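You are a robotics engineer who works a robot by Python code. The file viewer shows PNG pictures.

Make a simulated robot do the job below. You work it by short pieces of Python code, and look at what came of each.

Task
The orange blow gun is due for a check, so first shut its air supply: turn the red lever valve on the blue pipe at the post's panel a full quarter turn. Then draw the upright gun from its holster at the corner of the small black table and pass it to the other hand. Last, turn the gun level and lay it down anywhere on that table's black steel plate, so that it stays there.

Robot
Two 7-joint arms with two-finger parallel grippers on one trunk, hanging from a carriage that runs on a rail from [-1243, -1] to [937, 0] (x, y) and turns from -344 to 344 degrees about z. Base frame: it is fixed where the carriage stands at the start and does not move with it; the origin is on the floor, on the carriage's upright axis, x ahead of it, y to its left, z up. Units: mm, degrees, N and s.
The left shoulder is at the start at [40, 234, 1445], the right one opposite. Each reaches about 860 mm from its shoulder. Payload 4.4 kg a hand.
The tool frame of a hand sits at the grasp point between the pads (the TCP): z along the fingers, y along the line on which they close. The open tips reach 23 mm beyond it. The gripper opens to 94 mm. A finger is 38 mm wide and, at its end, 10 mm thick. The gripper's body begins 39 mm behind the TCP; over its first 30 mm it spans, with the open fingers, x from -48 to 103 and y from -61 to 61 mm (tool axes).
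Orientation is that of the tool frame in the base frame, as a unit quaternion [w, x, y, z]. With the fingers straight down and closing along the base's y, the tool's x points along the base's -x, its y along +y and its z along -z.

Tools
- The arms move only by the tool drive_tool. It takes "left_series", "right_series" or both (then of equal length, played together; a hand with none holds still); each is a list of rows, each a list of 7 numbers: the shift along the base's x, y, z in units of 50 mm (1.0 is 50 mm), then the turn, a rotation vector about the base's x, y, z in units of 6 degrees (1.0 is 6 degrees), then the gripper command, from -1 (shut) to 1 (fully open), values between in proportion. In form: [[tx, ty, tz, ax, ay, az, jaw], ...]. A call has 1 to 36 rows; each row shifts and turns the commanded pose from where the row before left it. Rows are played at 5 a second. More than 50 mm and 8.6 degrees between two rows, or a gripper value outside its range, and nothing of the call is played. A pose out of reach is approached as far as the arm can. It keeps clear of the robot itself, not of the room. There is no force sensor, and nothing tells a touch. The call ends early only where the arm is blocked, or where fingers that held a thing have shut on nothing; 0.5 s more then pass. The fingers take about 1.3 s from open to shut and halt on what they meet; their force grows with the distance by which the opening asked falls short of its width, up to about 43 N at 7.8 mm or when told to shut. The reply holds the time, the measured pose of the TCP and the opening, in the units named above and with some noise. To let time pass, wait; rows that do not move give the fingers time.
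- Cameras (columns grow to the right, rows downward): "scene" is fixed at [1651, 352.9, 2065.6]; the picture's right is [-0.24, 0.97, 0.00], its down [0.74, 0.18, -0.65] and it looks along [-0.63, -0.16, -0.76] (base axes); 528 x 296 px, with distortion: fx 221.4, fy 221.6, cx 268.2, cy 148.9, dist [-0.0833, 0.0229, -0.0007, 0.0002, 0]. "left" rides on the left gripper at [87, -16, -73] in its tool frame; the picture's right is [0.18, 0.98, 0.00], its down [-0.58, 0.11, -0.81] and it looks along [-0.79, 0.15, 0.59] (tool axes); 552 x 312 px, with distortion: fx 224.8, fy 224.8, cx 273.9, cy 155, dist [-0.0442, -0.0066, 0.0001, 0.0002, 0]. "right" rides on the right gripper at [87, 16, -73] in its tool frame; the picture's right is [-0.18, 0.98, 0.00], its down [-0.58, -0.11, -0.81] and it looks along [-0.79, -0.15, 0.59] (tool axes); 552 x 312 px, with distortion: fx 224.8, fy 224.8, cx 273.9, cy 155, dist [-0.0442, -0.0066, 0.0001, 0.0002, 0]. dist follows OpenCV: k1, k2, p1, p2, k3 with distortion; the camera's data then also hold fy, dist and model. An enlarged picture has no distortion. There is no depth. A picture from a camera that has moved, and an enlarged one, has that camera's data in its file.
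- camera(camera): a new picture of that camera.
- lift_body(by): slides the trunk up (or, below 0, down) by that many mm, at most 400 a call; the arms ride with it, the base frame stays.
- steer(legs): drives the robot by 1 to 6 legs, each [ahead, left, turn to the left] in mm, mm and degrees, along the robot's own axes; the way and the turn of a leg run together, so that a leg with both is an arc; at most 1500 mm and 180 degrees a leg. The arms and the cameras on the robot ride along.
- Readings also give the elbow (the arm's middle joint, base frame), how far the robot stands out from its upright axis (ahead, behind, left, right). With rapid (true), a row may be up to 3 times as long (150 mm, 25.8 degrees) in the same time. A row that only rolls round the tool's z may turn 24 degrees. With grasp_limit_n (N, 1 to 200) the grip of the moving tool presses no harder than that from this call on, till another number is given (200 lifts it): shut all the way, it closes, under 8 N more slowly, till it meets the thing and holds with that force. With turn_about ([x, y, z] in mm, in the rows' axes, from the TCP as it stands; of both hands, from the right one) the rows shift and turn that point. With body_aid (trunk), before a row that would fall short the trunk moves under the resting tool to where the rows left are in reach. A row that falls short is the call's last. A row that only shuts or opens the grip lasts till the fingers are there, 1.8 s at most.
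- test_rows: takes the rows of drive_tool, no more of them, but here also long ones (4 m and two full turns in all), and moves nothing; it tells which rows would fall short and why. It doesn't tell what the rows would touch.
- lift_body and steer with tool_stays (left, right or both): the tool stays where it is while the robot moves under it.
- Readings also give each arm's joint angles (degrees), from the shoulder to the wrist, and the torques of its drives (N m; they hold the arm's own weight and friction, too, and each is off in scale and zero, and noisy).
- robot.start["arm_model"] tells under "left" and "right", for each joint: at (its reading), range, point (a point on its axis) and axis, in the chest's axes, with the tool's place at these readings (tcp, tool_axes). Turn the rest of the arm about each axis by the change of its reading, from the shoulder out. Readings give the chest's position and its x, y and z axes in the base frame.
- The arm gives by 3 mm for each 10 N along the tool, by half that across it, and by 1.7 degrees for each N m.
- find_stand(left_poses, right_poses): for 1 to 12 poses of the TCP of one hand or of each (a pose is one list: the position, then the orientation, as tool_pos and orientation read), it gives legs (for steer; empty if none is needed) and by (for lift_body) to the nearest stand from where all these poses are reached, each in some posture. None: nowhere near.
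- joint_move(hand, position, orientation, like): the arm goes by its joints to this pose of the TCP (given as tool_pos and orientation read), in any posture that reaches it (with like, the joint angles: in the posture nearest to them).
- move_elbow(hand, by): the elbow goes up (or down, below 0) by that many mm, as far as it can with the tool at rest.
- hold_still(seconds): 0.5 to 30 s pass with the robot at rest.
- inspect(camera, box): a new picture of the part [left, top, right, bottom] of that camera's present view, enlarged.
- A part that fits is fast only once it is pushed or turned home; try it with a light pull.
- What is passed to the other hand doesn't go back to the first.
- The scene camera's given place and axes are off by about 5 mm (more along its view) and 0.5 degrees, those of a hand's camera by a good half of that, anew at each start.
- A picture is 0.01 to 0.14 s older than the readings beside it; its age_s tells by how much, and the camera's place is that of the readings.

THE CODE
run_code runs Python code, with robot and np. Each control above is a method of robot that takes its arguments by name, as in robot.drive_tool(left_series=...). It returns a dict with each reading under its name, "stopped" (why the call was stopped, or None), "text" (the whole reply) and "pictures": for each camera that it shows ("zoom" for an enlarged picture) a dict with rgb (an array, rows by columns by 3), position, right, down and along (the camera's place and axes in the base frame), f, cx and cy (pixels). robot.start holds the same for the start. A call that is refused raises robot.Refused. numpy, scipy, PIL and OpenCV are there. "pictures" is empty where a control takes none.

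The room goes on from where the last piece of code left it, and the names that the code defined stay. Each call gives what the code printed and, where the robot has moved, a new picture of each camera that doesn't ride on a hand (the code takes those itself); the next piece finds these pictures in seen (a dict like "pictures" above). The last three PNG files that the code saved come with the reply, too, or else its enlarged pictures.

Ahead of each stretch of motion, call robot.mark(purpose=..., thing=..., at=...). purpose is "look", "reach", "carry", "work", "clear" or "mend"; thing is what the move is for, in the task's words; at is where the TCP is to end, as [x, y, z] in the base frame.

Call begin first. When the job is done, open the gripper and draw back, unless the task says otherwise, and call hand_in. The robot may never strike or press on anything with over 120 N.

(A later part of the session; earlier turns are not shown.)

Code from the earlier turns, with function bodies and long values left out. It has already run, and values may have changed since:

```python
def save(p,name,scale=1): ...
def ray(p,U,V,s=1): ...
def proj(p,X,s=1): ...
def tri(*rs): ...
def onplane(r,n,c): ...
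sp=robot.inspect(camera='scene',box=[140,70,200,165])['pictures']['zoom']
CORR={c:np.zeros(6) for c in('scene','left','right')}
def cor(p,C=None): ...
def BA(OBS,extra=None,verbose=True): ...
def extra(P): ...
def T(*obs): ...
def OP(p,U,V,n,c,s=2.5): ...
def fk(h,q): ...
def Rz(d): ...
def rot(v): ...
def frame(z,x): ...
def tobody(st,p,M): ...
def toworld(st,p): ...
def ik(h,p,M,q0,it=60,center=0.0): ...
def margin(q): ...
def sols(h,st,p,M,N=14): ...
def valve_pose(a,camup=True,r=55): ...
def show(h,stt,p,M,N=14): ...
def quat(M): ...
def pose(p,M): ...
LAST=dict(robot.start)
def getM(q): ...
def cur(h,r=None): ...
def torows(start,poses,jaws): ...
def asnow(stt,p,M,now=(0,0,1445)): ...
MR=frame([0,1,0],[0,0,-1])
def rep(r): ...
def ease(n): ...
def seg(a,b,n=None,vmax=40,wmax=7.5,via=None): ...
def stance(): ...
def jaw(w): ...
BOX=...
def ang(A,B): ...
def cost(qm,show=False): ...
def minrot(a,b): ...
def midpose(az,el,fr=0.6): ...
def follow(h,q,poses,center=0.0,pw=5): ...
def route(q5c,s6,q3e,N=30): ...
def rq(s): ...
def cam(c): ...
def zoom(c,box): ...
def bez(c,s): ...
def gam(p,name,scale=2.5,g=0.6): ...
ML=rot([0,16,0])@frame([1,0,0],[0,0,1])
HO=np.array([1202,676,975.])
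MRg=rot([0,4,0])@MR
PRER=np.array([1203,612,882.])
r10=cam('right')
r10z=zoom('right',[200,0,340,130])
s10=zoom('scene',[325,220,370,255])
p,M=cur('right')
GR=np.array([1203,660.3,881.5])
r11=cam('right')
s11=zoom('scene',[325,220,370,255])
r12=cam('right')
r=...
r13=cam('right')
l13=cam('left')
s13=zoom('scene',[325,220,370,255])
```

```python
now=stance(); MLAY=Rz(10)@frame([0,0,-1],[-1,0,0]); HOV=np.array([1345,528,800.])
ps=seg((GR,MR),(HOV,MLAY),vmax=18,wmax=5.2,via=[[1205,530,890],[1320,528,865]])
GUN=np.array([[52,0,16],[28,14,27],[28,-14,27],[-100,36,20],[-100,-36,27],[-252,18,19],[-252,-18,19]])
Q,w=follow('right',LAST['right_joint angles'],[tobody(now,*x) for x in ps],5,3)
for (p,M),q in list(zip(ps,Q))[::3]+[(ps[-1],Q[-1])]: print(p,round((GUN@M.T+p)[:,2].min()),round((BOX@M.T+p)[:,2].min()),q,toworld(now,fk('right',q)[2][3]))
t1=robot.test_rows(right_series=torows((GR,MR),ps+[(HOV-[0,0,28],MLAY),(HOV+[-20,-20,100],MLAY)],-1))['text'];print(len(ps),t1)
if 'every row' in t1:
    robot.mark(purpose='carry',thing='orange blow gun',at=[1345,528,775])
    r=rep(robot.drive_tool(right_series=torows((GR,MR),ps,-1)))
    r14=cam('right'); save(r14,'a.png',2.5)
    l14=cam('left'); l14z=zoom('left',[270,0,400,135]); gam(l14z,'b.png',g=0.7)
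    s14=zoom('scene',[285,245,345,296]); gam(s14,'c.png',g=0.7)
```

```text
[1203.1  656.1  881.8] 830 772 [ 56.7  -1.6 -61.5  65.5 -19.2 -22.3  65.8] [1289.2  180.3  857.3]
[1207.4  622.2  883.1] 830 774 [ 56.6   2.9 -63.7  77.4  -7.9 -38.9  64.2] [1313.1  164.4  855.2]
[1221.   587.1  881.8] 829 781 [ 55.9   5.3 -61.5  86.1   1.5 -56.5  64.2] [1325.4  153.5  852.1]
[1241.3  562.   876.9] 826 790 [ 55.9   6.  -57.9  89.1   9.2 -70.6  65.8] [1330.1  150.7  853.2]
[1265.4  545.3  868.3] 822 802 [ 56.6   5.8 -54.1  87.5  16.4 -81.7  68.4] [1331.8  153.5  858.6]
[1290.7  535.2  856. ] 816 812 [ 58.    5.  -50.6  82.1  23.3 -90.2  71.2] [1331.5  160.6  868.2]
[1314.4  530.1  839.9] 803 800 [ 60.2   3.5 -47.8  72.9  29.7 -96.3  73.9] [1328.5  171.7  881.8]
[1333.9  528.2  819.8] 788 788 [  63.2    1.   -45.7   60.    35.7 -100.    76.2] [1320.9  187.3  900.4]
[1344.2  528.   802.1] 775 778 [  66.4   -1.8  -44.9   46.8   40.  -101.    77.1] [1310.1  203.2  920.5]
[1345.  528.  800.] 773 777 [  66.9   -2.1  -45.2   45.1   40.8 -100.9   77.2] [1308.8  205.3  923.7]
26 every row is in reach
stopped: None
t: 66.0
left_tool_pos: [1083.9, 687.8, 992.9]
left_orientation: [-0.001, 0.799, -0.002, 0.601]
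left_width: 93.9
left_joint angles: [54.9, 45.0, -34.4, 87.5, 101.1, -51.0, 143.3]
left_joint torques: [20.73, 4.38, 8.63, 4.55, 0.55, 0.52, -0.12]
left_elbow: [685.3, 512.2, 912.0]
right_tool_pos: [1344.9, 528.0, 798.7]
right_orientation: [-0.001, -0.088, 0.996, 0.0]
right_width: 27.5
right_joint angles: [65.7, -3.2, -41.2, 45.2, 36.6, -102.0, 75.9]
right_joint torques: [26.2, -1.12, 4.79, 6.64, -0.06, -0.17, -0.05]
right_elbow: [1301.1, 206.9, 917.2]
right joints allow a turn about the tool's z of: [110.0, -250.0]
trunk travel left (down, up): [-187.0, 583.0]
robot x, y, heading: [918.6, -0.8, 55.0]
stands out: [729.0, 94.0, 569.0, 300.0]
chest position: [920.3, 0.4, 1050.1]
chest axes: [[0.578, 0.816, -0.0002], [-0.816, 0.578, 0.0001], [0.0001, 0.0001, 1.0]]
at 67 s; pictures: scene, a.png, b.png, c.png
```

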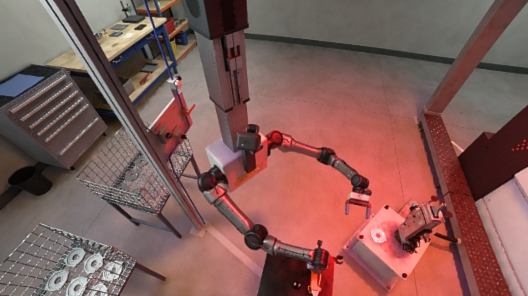

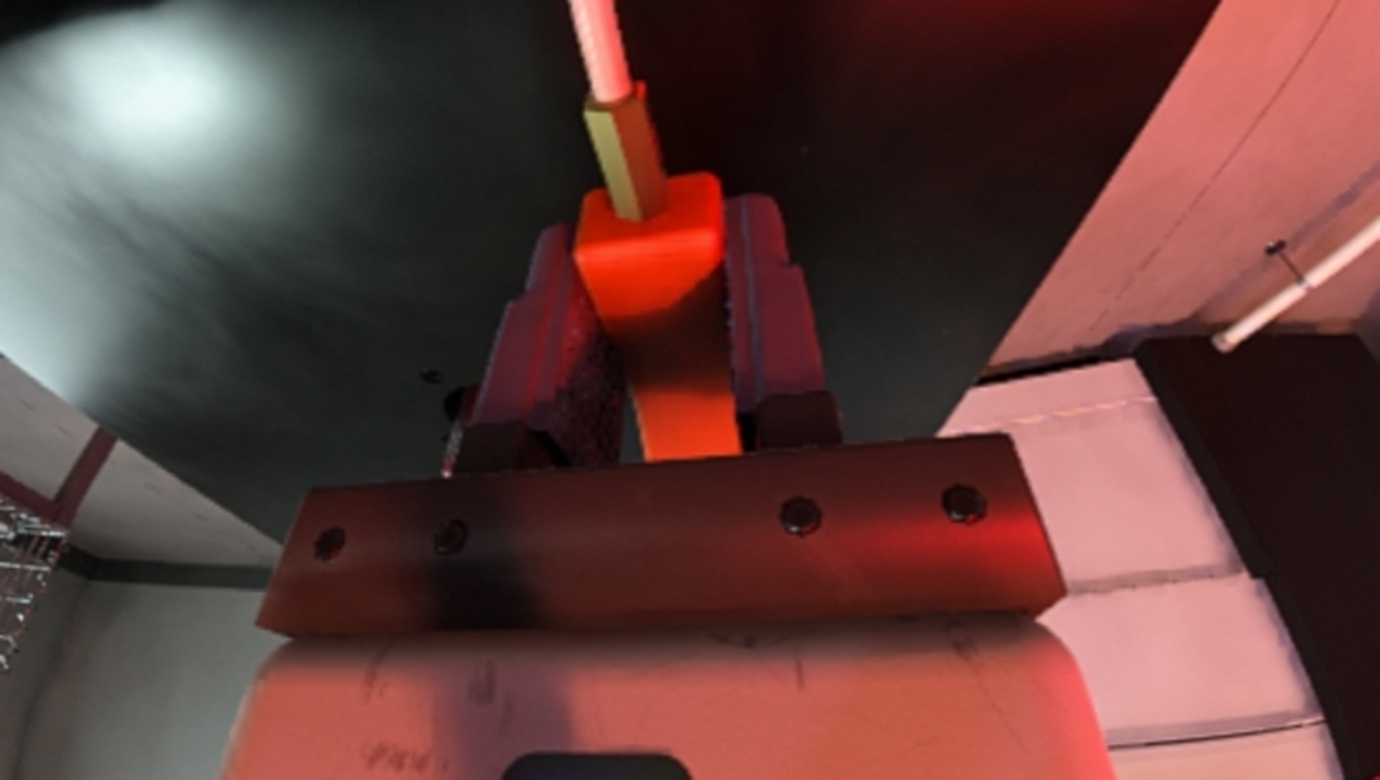

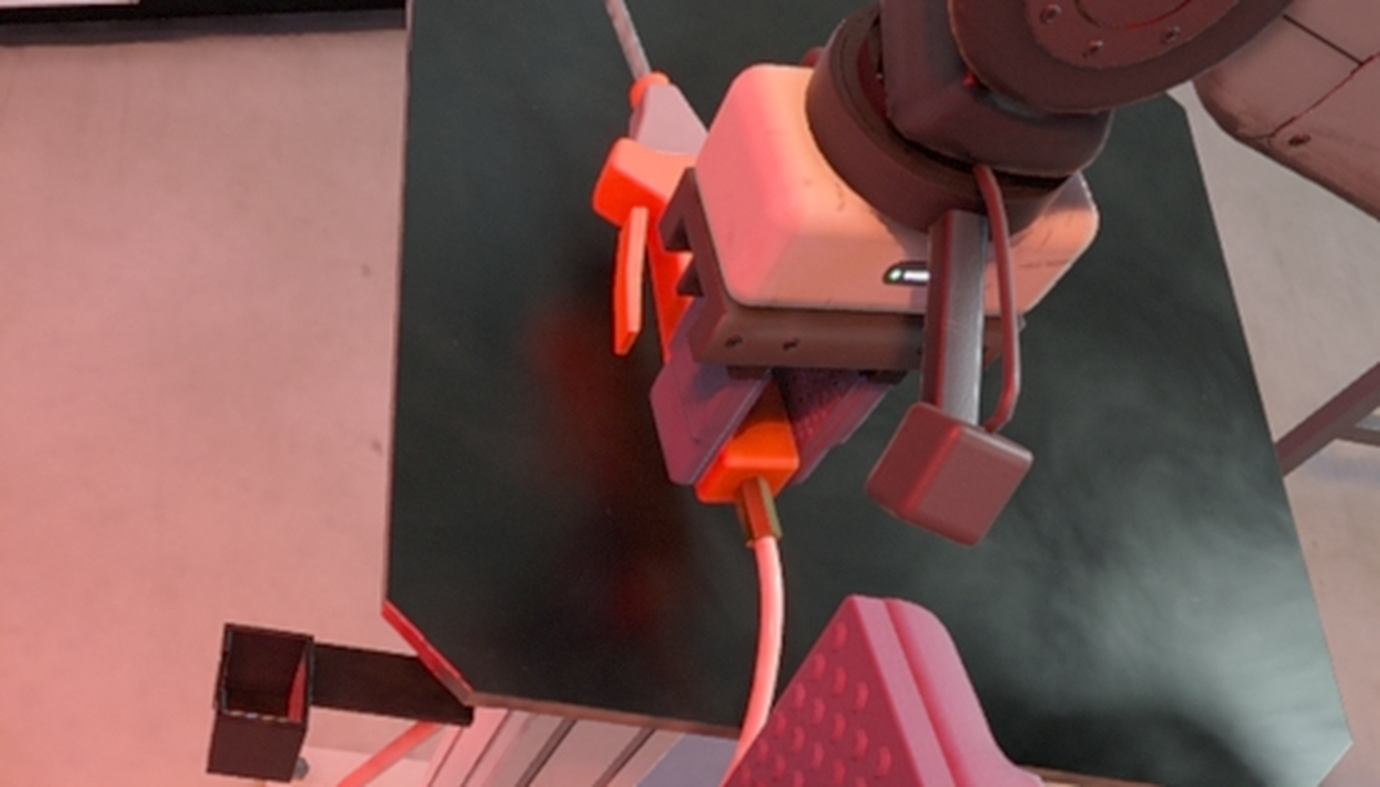

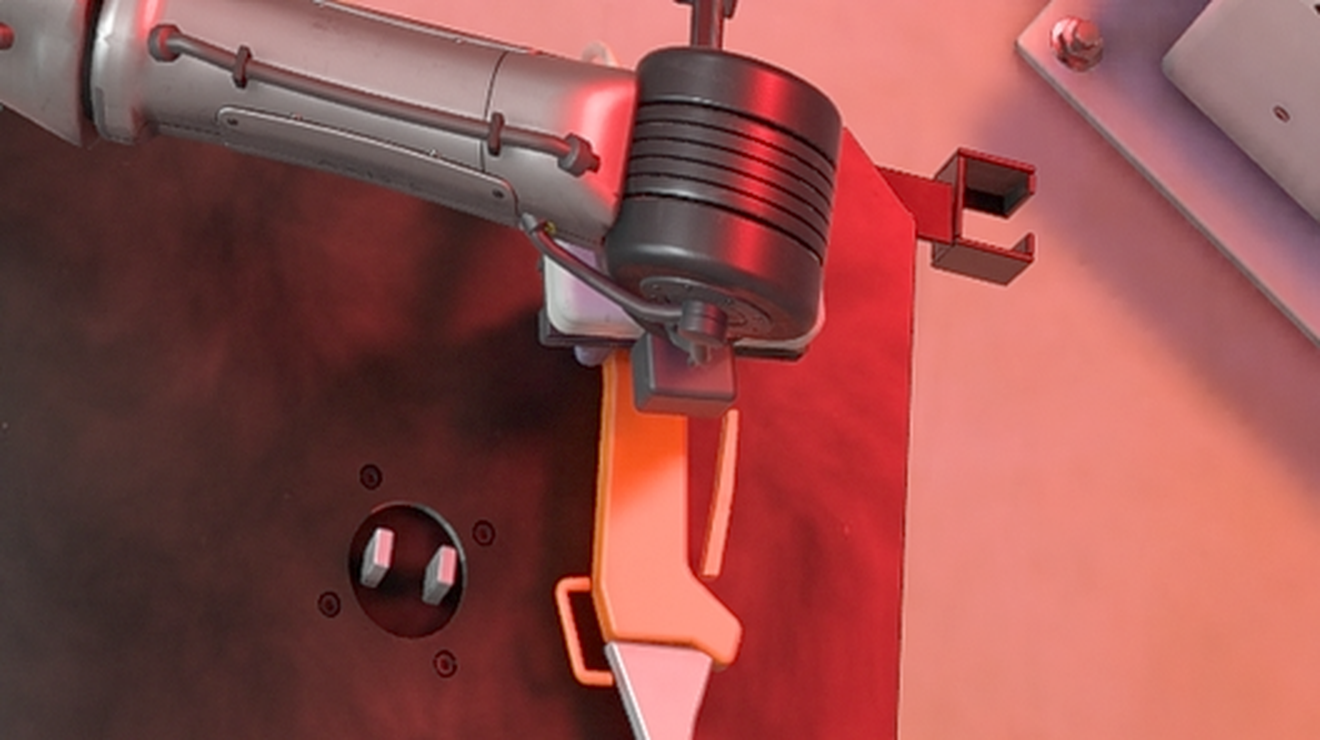

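```python
robot.mark(purpose='carry',thing='orange blow gun',at=[1345,528,774.5])
r=rep(robot.drive_tool(right_series=[[0,0,-d/50,0,0,0,-1] for d in(4,6,6,4,2.5,1.7)]))
r15=cam('right'); save(r15,'a.png',2.5)
l15z=zoom('left',[270,0,400,135]); gam(l15z,'b.png',g=0.7)
l15y=zoom('left',[295,45,345,100]); gam(l15y,'c.png',g=0.7)
```

```text
stopped: None
t: 67.8
left_tool_pos: [1084.0, 687.7, 992.9]
left_orientation: [-0.001, 0.799, -0.002, 0.601]
left_width: 93.9
left_joint angles: [54.9, 45.0, -34.4, 87.5, 101.1, -51.0, 143.3]
left_joint torques: [20.52, 4.75, 8.73, 4.69, 0.54, 0.56, -0.04]
left_elbow: [685.3, 512.2, 912.0]
right_tool_pos: [1344.1, 528.2, 777.6]
right_orientation: [-0.001, -0.088, 0.996, 0.0]
right_width: 27.5
right_joint angles: [64.6, -3.7, -41.5, 43.1, 35.8, -99.3, 75.0]
right_joint torques: [24.47, -2.5, 4.95, 5.51, 0.08, -0.39, -0.09]
right_elbow: [1298.6, 207.6, 910.8]
right joints allow a turn about the tool's z of: [110.0, -250.0]
trunk travel left (down, up): [-187.0, 583.0]
robot x, y, heading: [918.6, -0.8, 55.0]
stands out: [729.0, 94.0, 569.0, 299.0]
chest position: [920.4, 0.4, 1050.1]
chest axes: [[0.578, 0.816, -0.0001], [-0.816, 0.578, 0.0], [0.0001, 0.0001, 1.0]]
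at 69 s; pictures: scene, a.png, b.png, c.png
```

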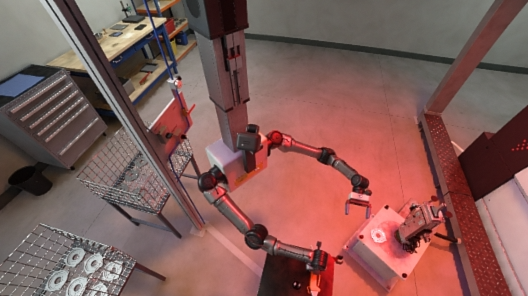

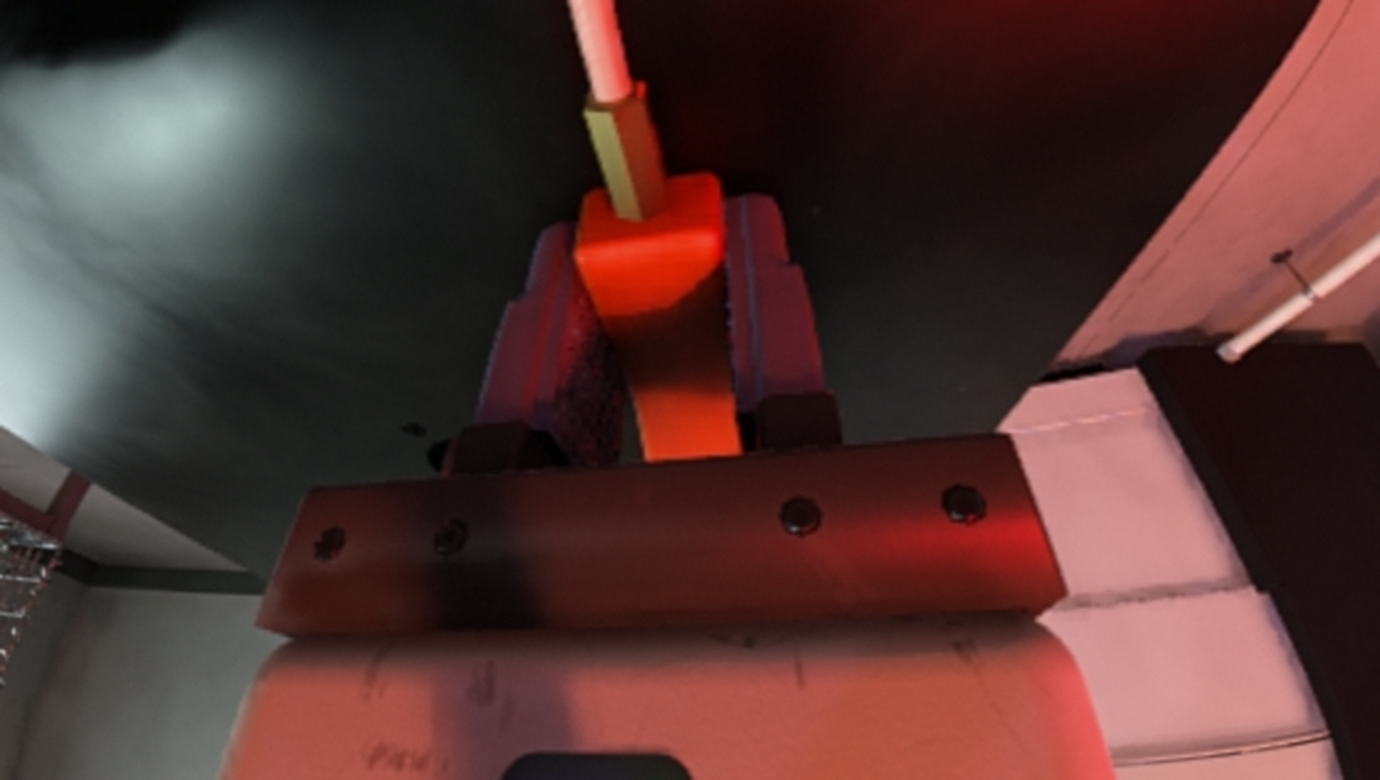

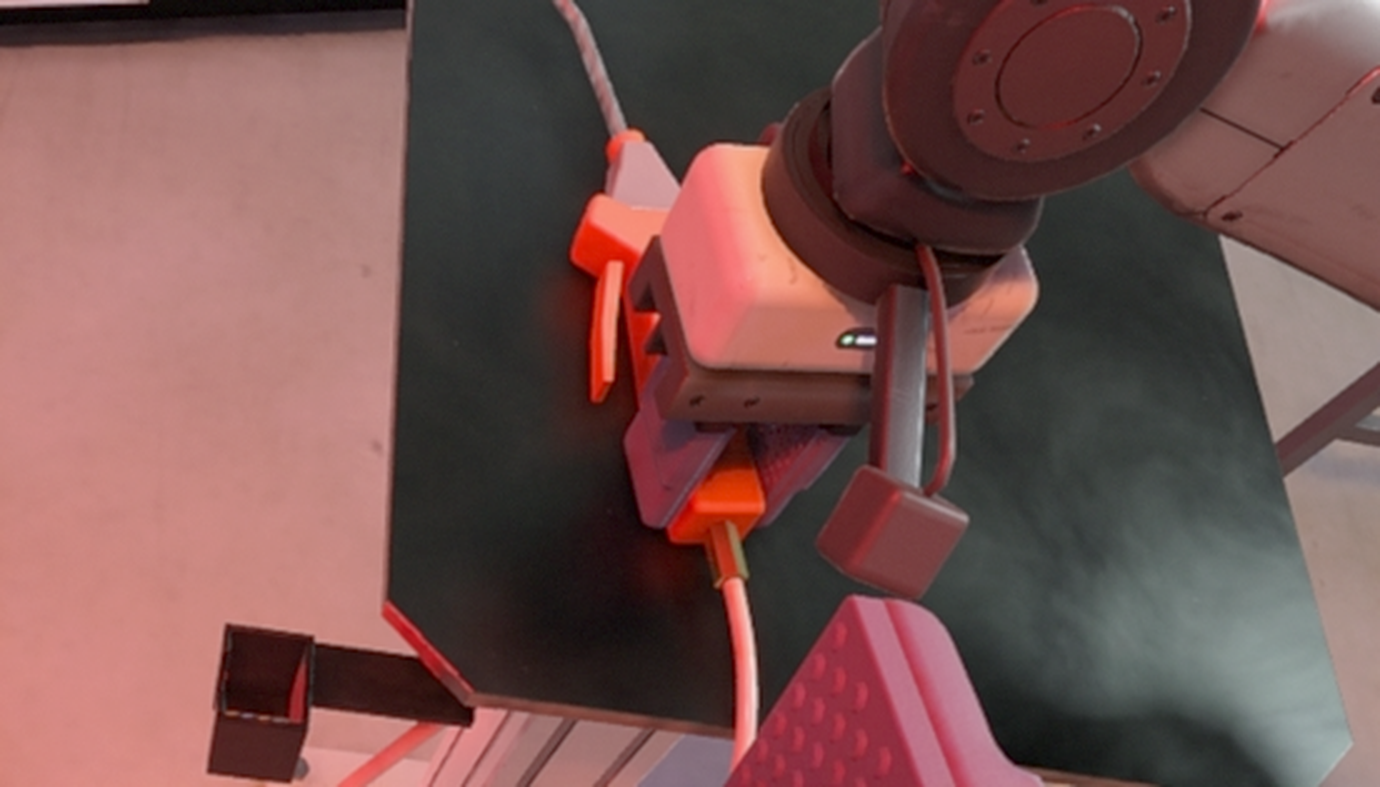

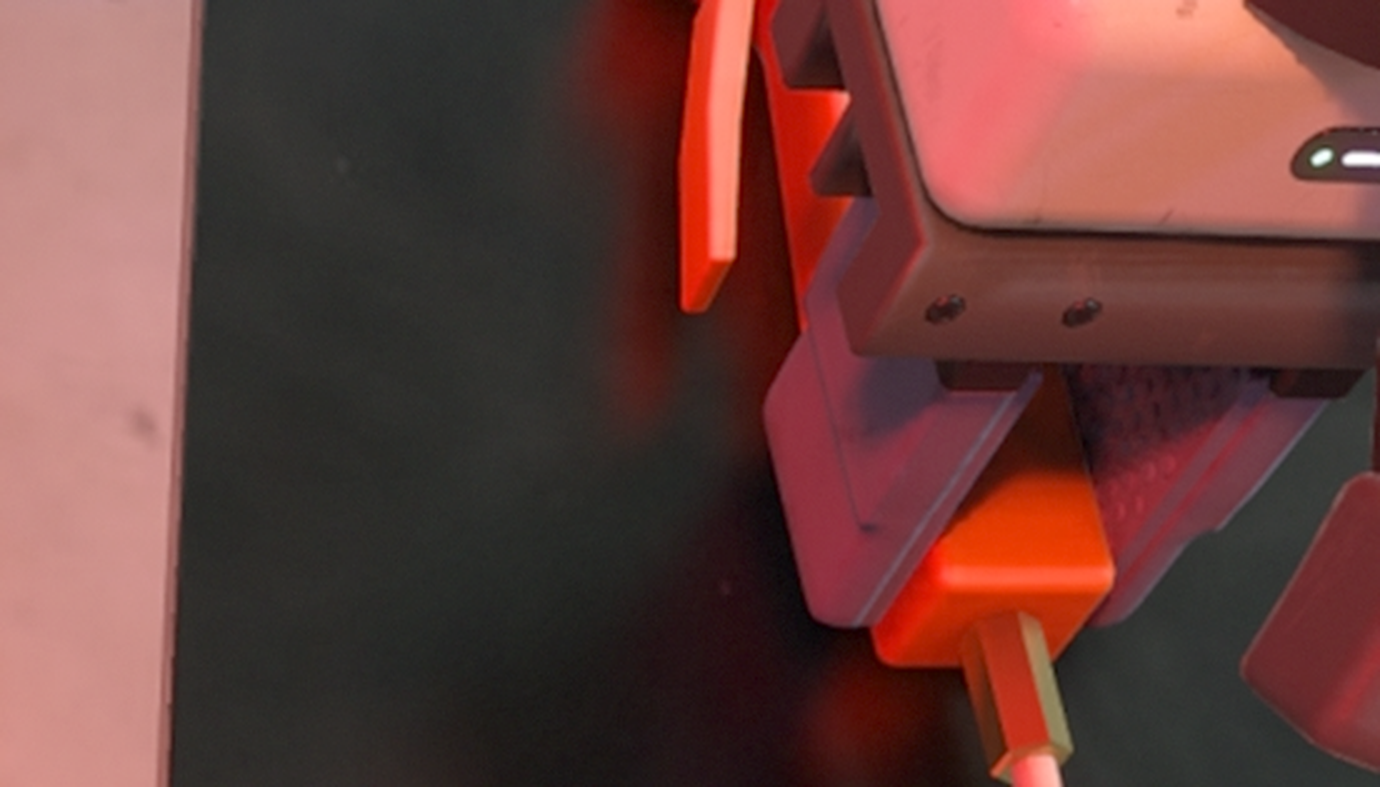

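```python
print(T((l15y,884,664),(r15,716,175)))
r=rep(robot.drive_tool(right_series=[[0,0,-d/50,0,0,0,-1] for d in(1.7,1.5)]))
l16y=zoom('left',[295,45,345,100]); gam(l16y,'c.png',g=0.7)
```

```text
(array([1321.1,  535.5,  748.2]), array([3., 3.]))
stopped: None
t: 69.1
left_tool_pos: [1086.1, 689.3, 993.6]
left_orientation: [-0.001, 0.799, -0.002, 0.601]
left_width: 93.9
left_joint angles: [54.9, 45.0, -34.4, 87.5, 101.1, -51.0, 143.3]
left_joint torques: [20.29, 4.51, 8.75, 4.88, 0.54, 0.49, -0.08]
left_elbow: [685.3, 512.2, 912.0]
right_tool_pos: [1344.3, 528.3, 777.4]
right_orientation: [-0.001, -0.088, 0.996, -0.001]
right_width: 27.5
right_joint angles: [64.6, -3.8, -41.4, 42.8, 35.9, -99.3, 74.8]
right_joint torques: [20.5, -1.47, 3.6, 4.11, -0.12, 0.3, -0.02]
right_elbow: [1300.7, 207.7, 912.2]
right joints allow a turn about the tool's z of: [110.0, -250.0]
trunk travel left (down, up): [-187.0, 583.0]
robot x, y, heading: [918.6, -0.8, 55.0]
stands out: [730.0, 94.0, 569.0, 299.0]
chest position: [920.8, 0.6, 1050.2]
chest axes: [[0.5781, 0.816, 0.0002], [-0.816, 0.5781, -0.0001], [-0.0002, -0.0001, 1.0]]
at 69 s; pictures: scene, c.png
```

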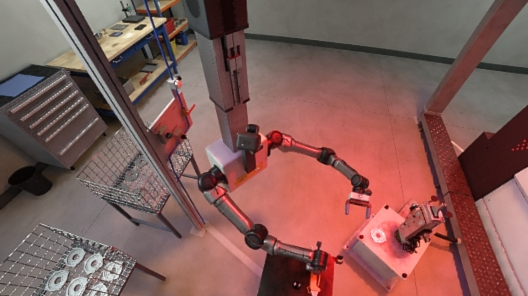

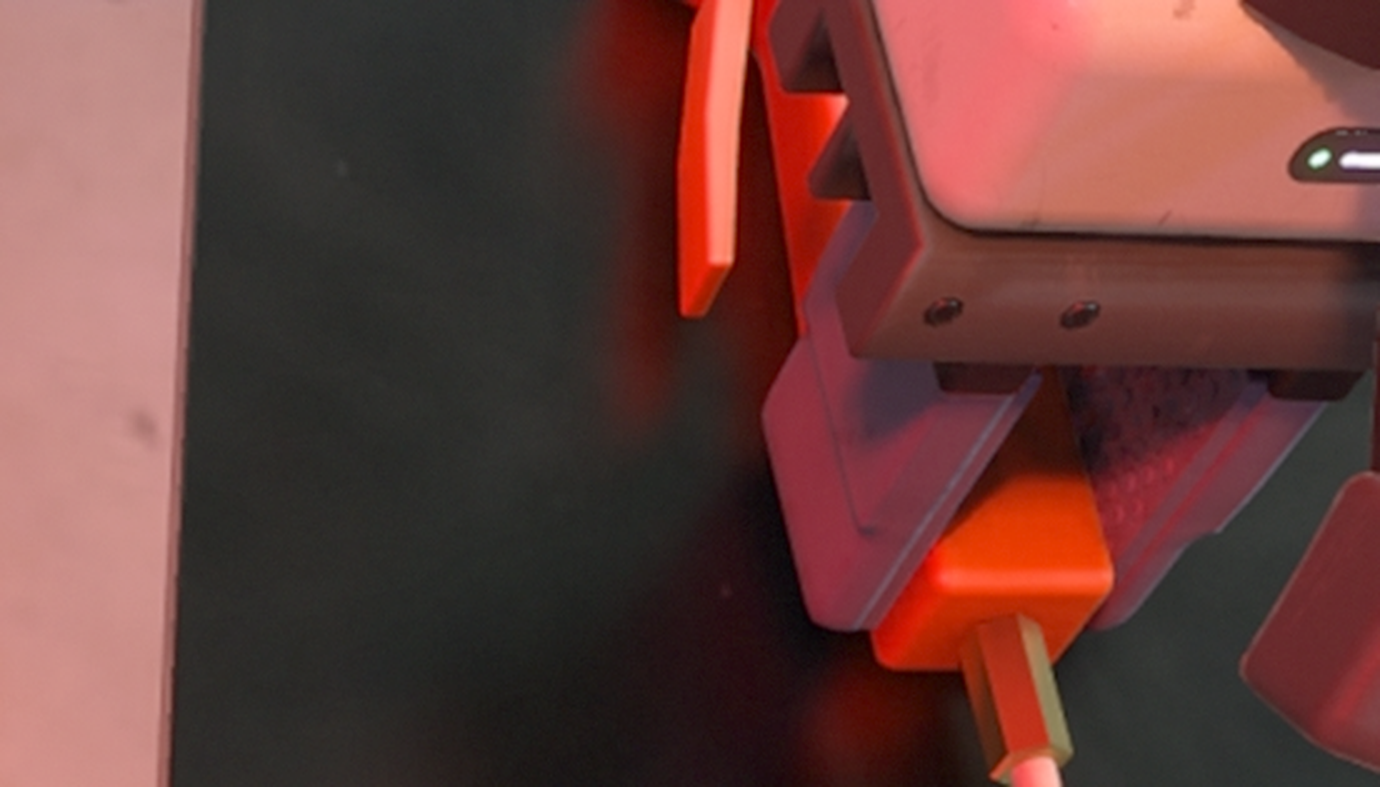

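```python
a=(np.array([1345,528,776.]),MLAY); END=np.array([1300,470,920.])
rows=[[0,0,3.4/50,0,0,0,jaw(52)],[0,0,0,0,0,0,jaw(52)],[0,0,0,0,0,0,jaw(52)],[0,0,0,0,0,0,jaw(52)]]
ps=seg(a,(END,MLAY),vmax=22,via=[[1345,528,880]])
rows+=torows(a,ps,[jaw(52) if p[2]<810 else 1.0 for p,M in ps])
t1=robot.test_rows(right_series=rows)['text'];print(t1)
if 'every row' in t1:
    robot.mark(purpose='clear',thing='orange blow gun',at=[float(v) for v in END])
    r=rep(robot.drive_tool(right_series=rows))
    l17=zoom('left',[270,0,400,135]); gam(l17,'a.png',g=0.7)
    r17=cam('right'); gam(r17,'b.png',g=0.7)
    s17=zoom('scene',[285,245,345,296]); gam(s17,'c.png',g=0.7)
```

```text
every row is in reach
stopped: None
t: 72.8
left_tool_pos: [1085.9, 689.1, 993.5]
left_orientation: [-0.001, 0.799, -0.002, 0.601]
left_width: 93.9
left_joint angles: [54.9, 45.0, -34.4, 87.5, 101.1, -51.0, 143.3]
left_joint torques: [20.34, 4.48, 8.67, 4.77, 0.51, 0.53, -0.03]
left_elbow: [685.3, 512.2, 912.0]
right_tool_pos: [1299.9, 469.5, 919.9]
right_orientation: [-0.001, -0.087, 0.996, 0.001]
right_width: 94.5
right_joint angles: [73.1, 8.9, -54.7, 74.2, 62.8, -114.6, 98.7]
right_joint torques: [23.93, -1.17, 7.95, 3.2, 0.2, -0.31, -0.03]
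right_elbow: [1372.1, 174.4, 960.5]
right joints allow a turn about the tool's z of: [70.0, -270.0]
trunk travel left (down, up): [-187.0, 583.0]
robot x, y, heading: [918.6, -0.8, 55.0]
stands out: [720.0, 94.0, 569.0, 349.0]
chest position: [920.6, 0.4, 1049.9]
chest axes: [[0.578, 0.816, 0.0], [-0.816, 0.578, -0.0001], [-0.0001, 0.0, 1.0]]
at 73 s; pictures: scene, a.png, b.png, c.png
```

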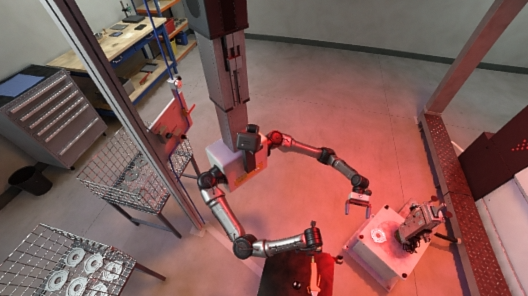

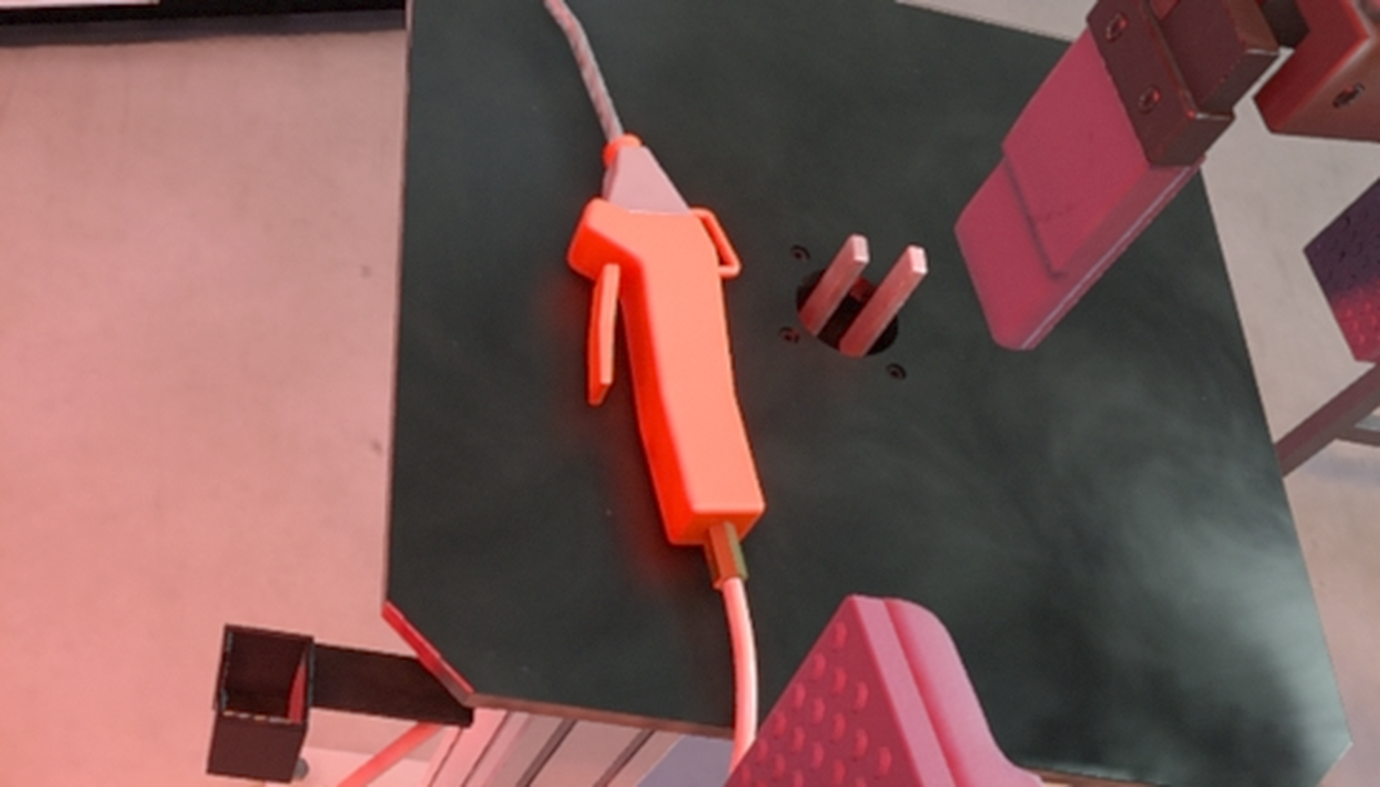

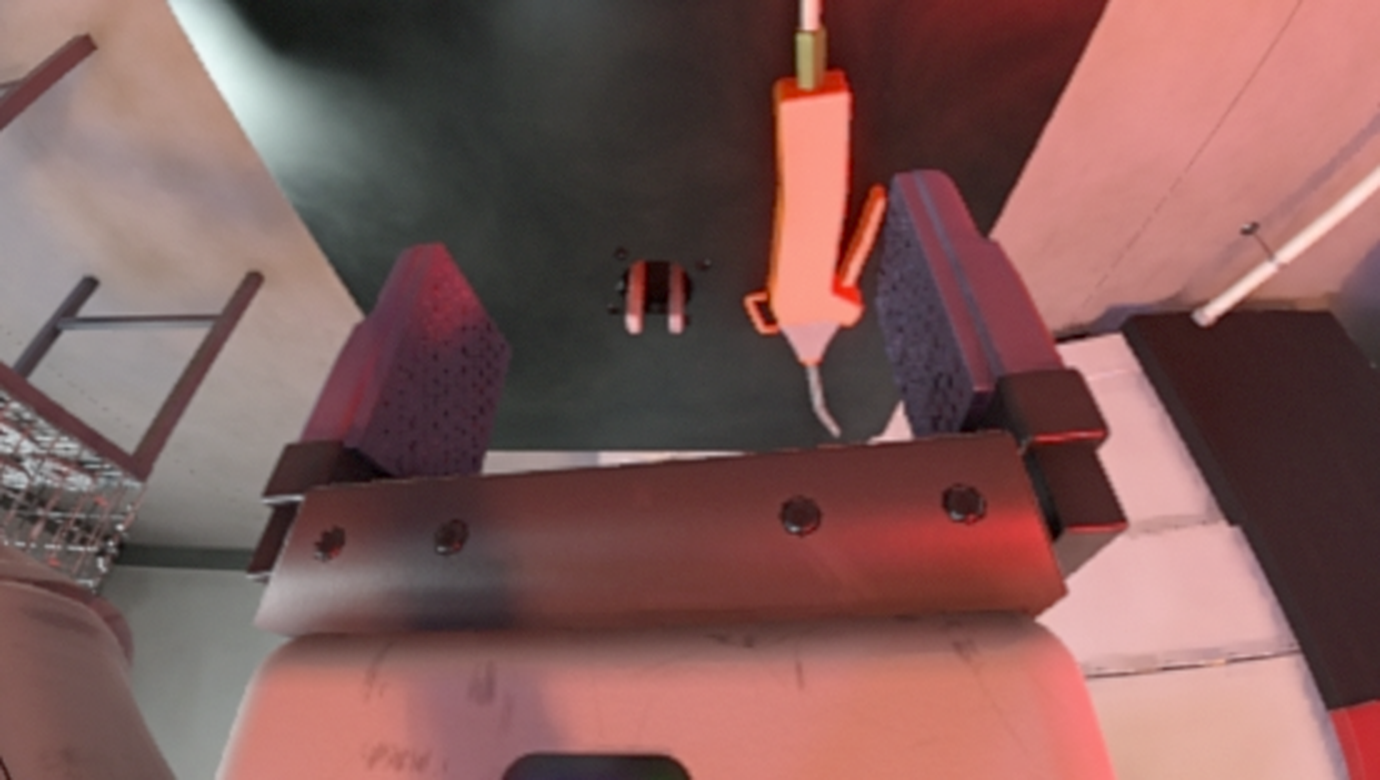

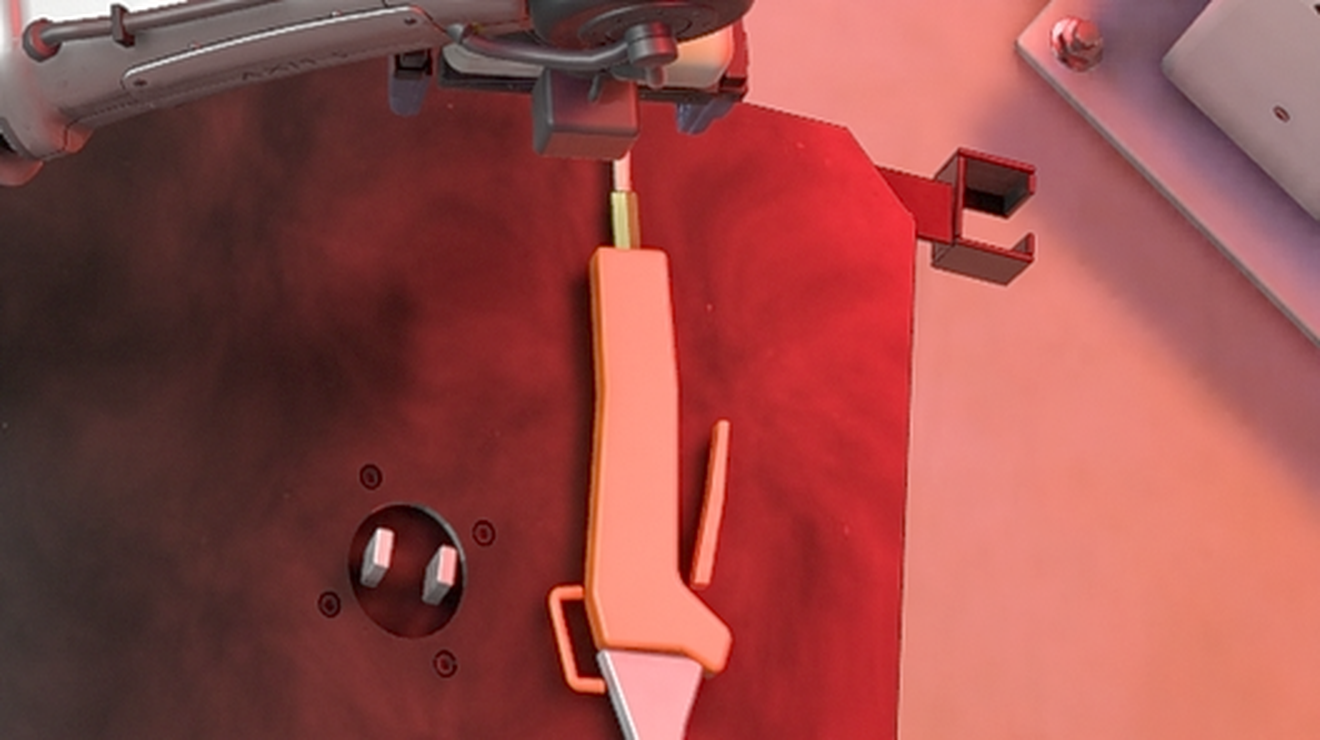

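```python
r=robot.hold_still(seconds=3)
s18=zoom('scene',[285,245,345,296]); gam(s18,'a.png',g=0.7)
def cen(p):
    a=np.asarray(p['rgb']).astype(int)[90:260,210:300]; m=(a[...,0]>200)&(a[...,1]>55); return np.round(np.argwhere(m).mean(0),2).tolist(),m.sum()
print(cen(s17),cen(s18))
sp2=zoom('scene',[140,70,200,165]); save({'rgb':np.vstack([sp['rgb'],sp2['rgb']])},'b.png',2)
```

```text
([98.51, 47.31], np.int64(5709)) ([98.51, 47.3], np.int64(5711))
at 76 s; pictures: scene, a.png, b.png
```

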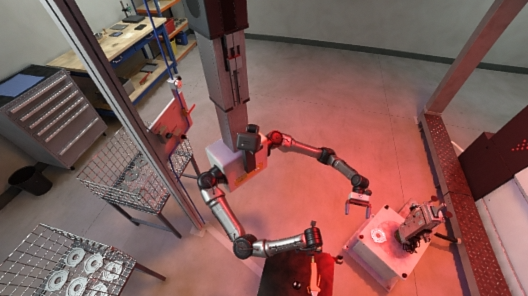

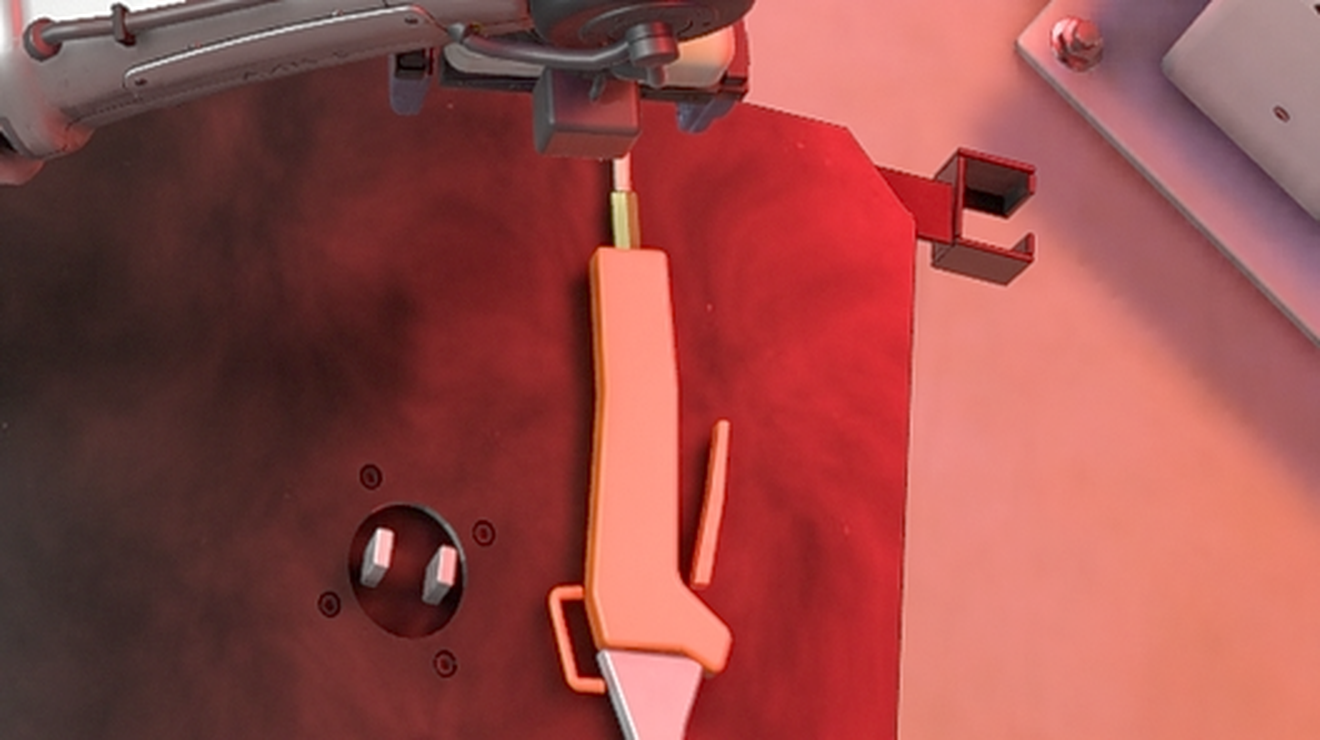

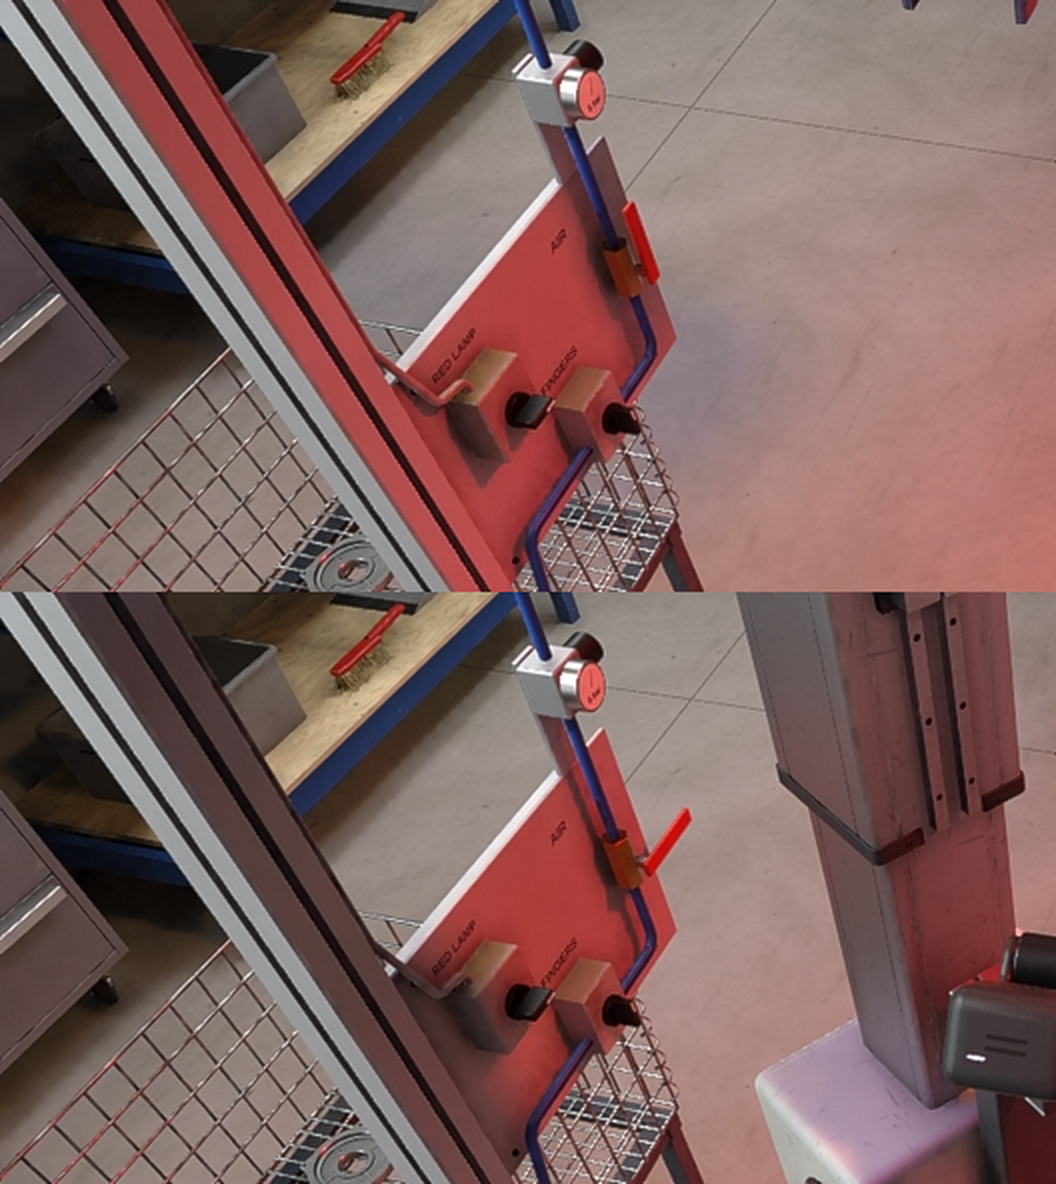

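Request:
hand_in()

```text
Handed in.
```

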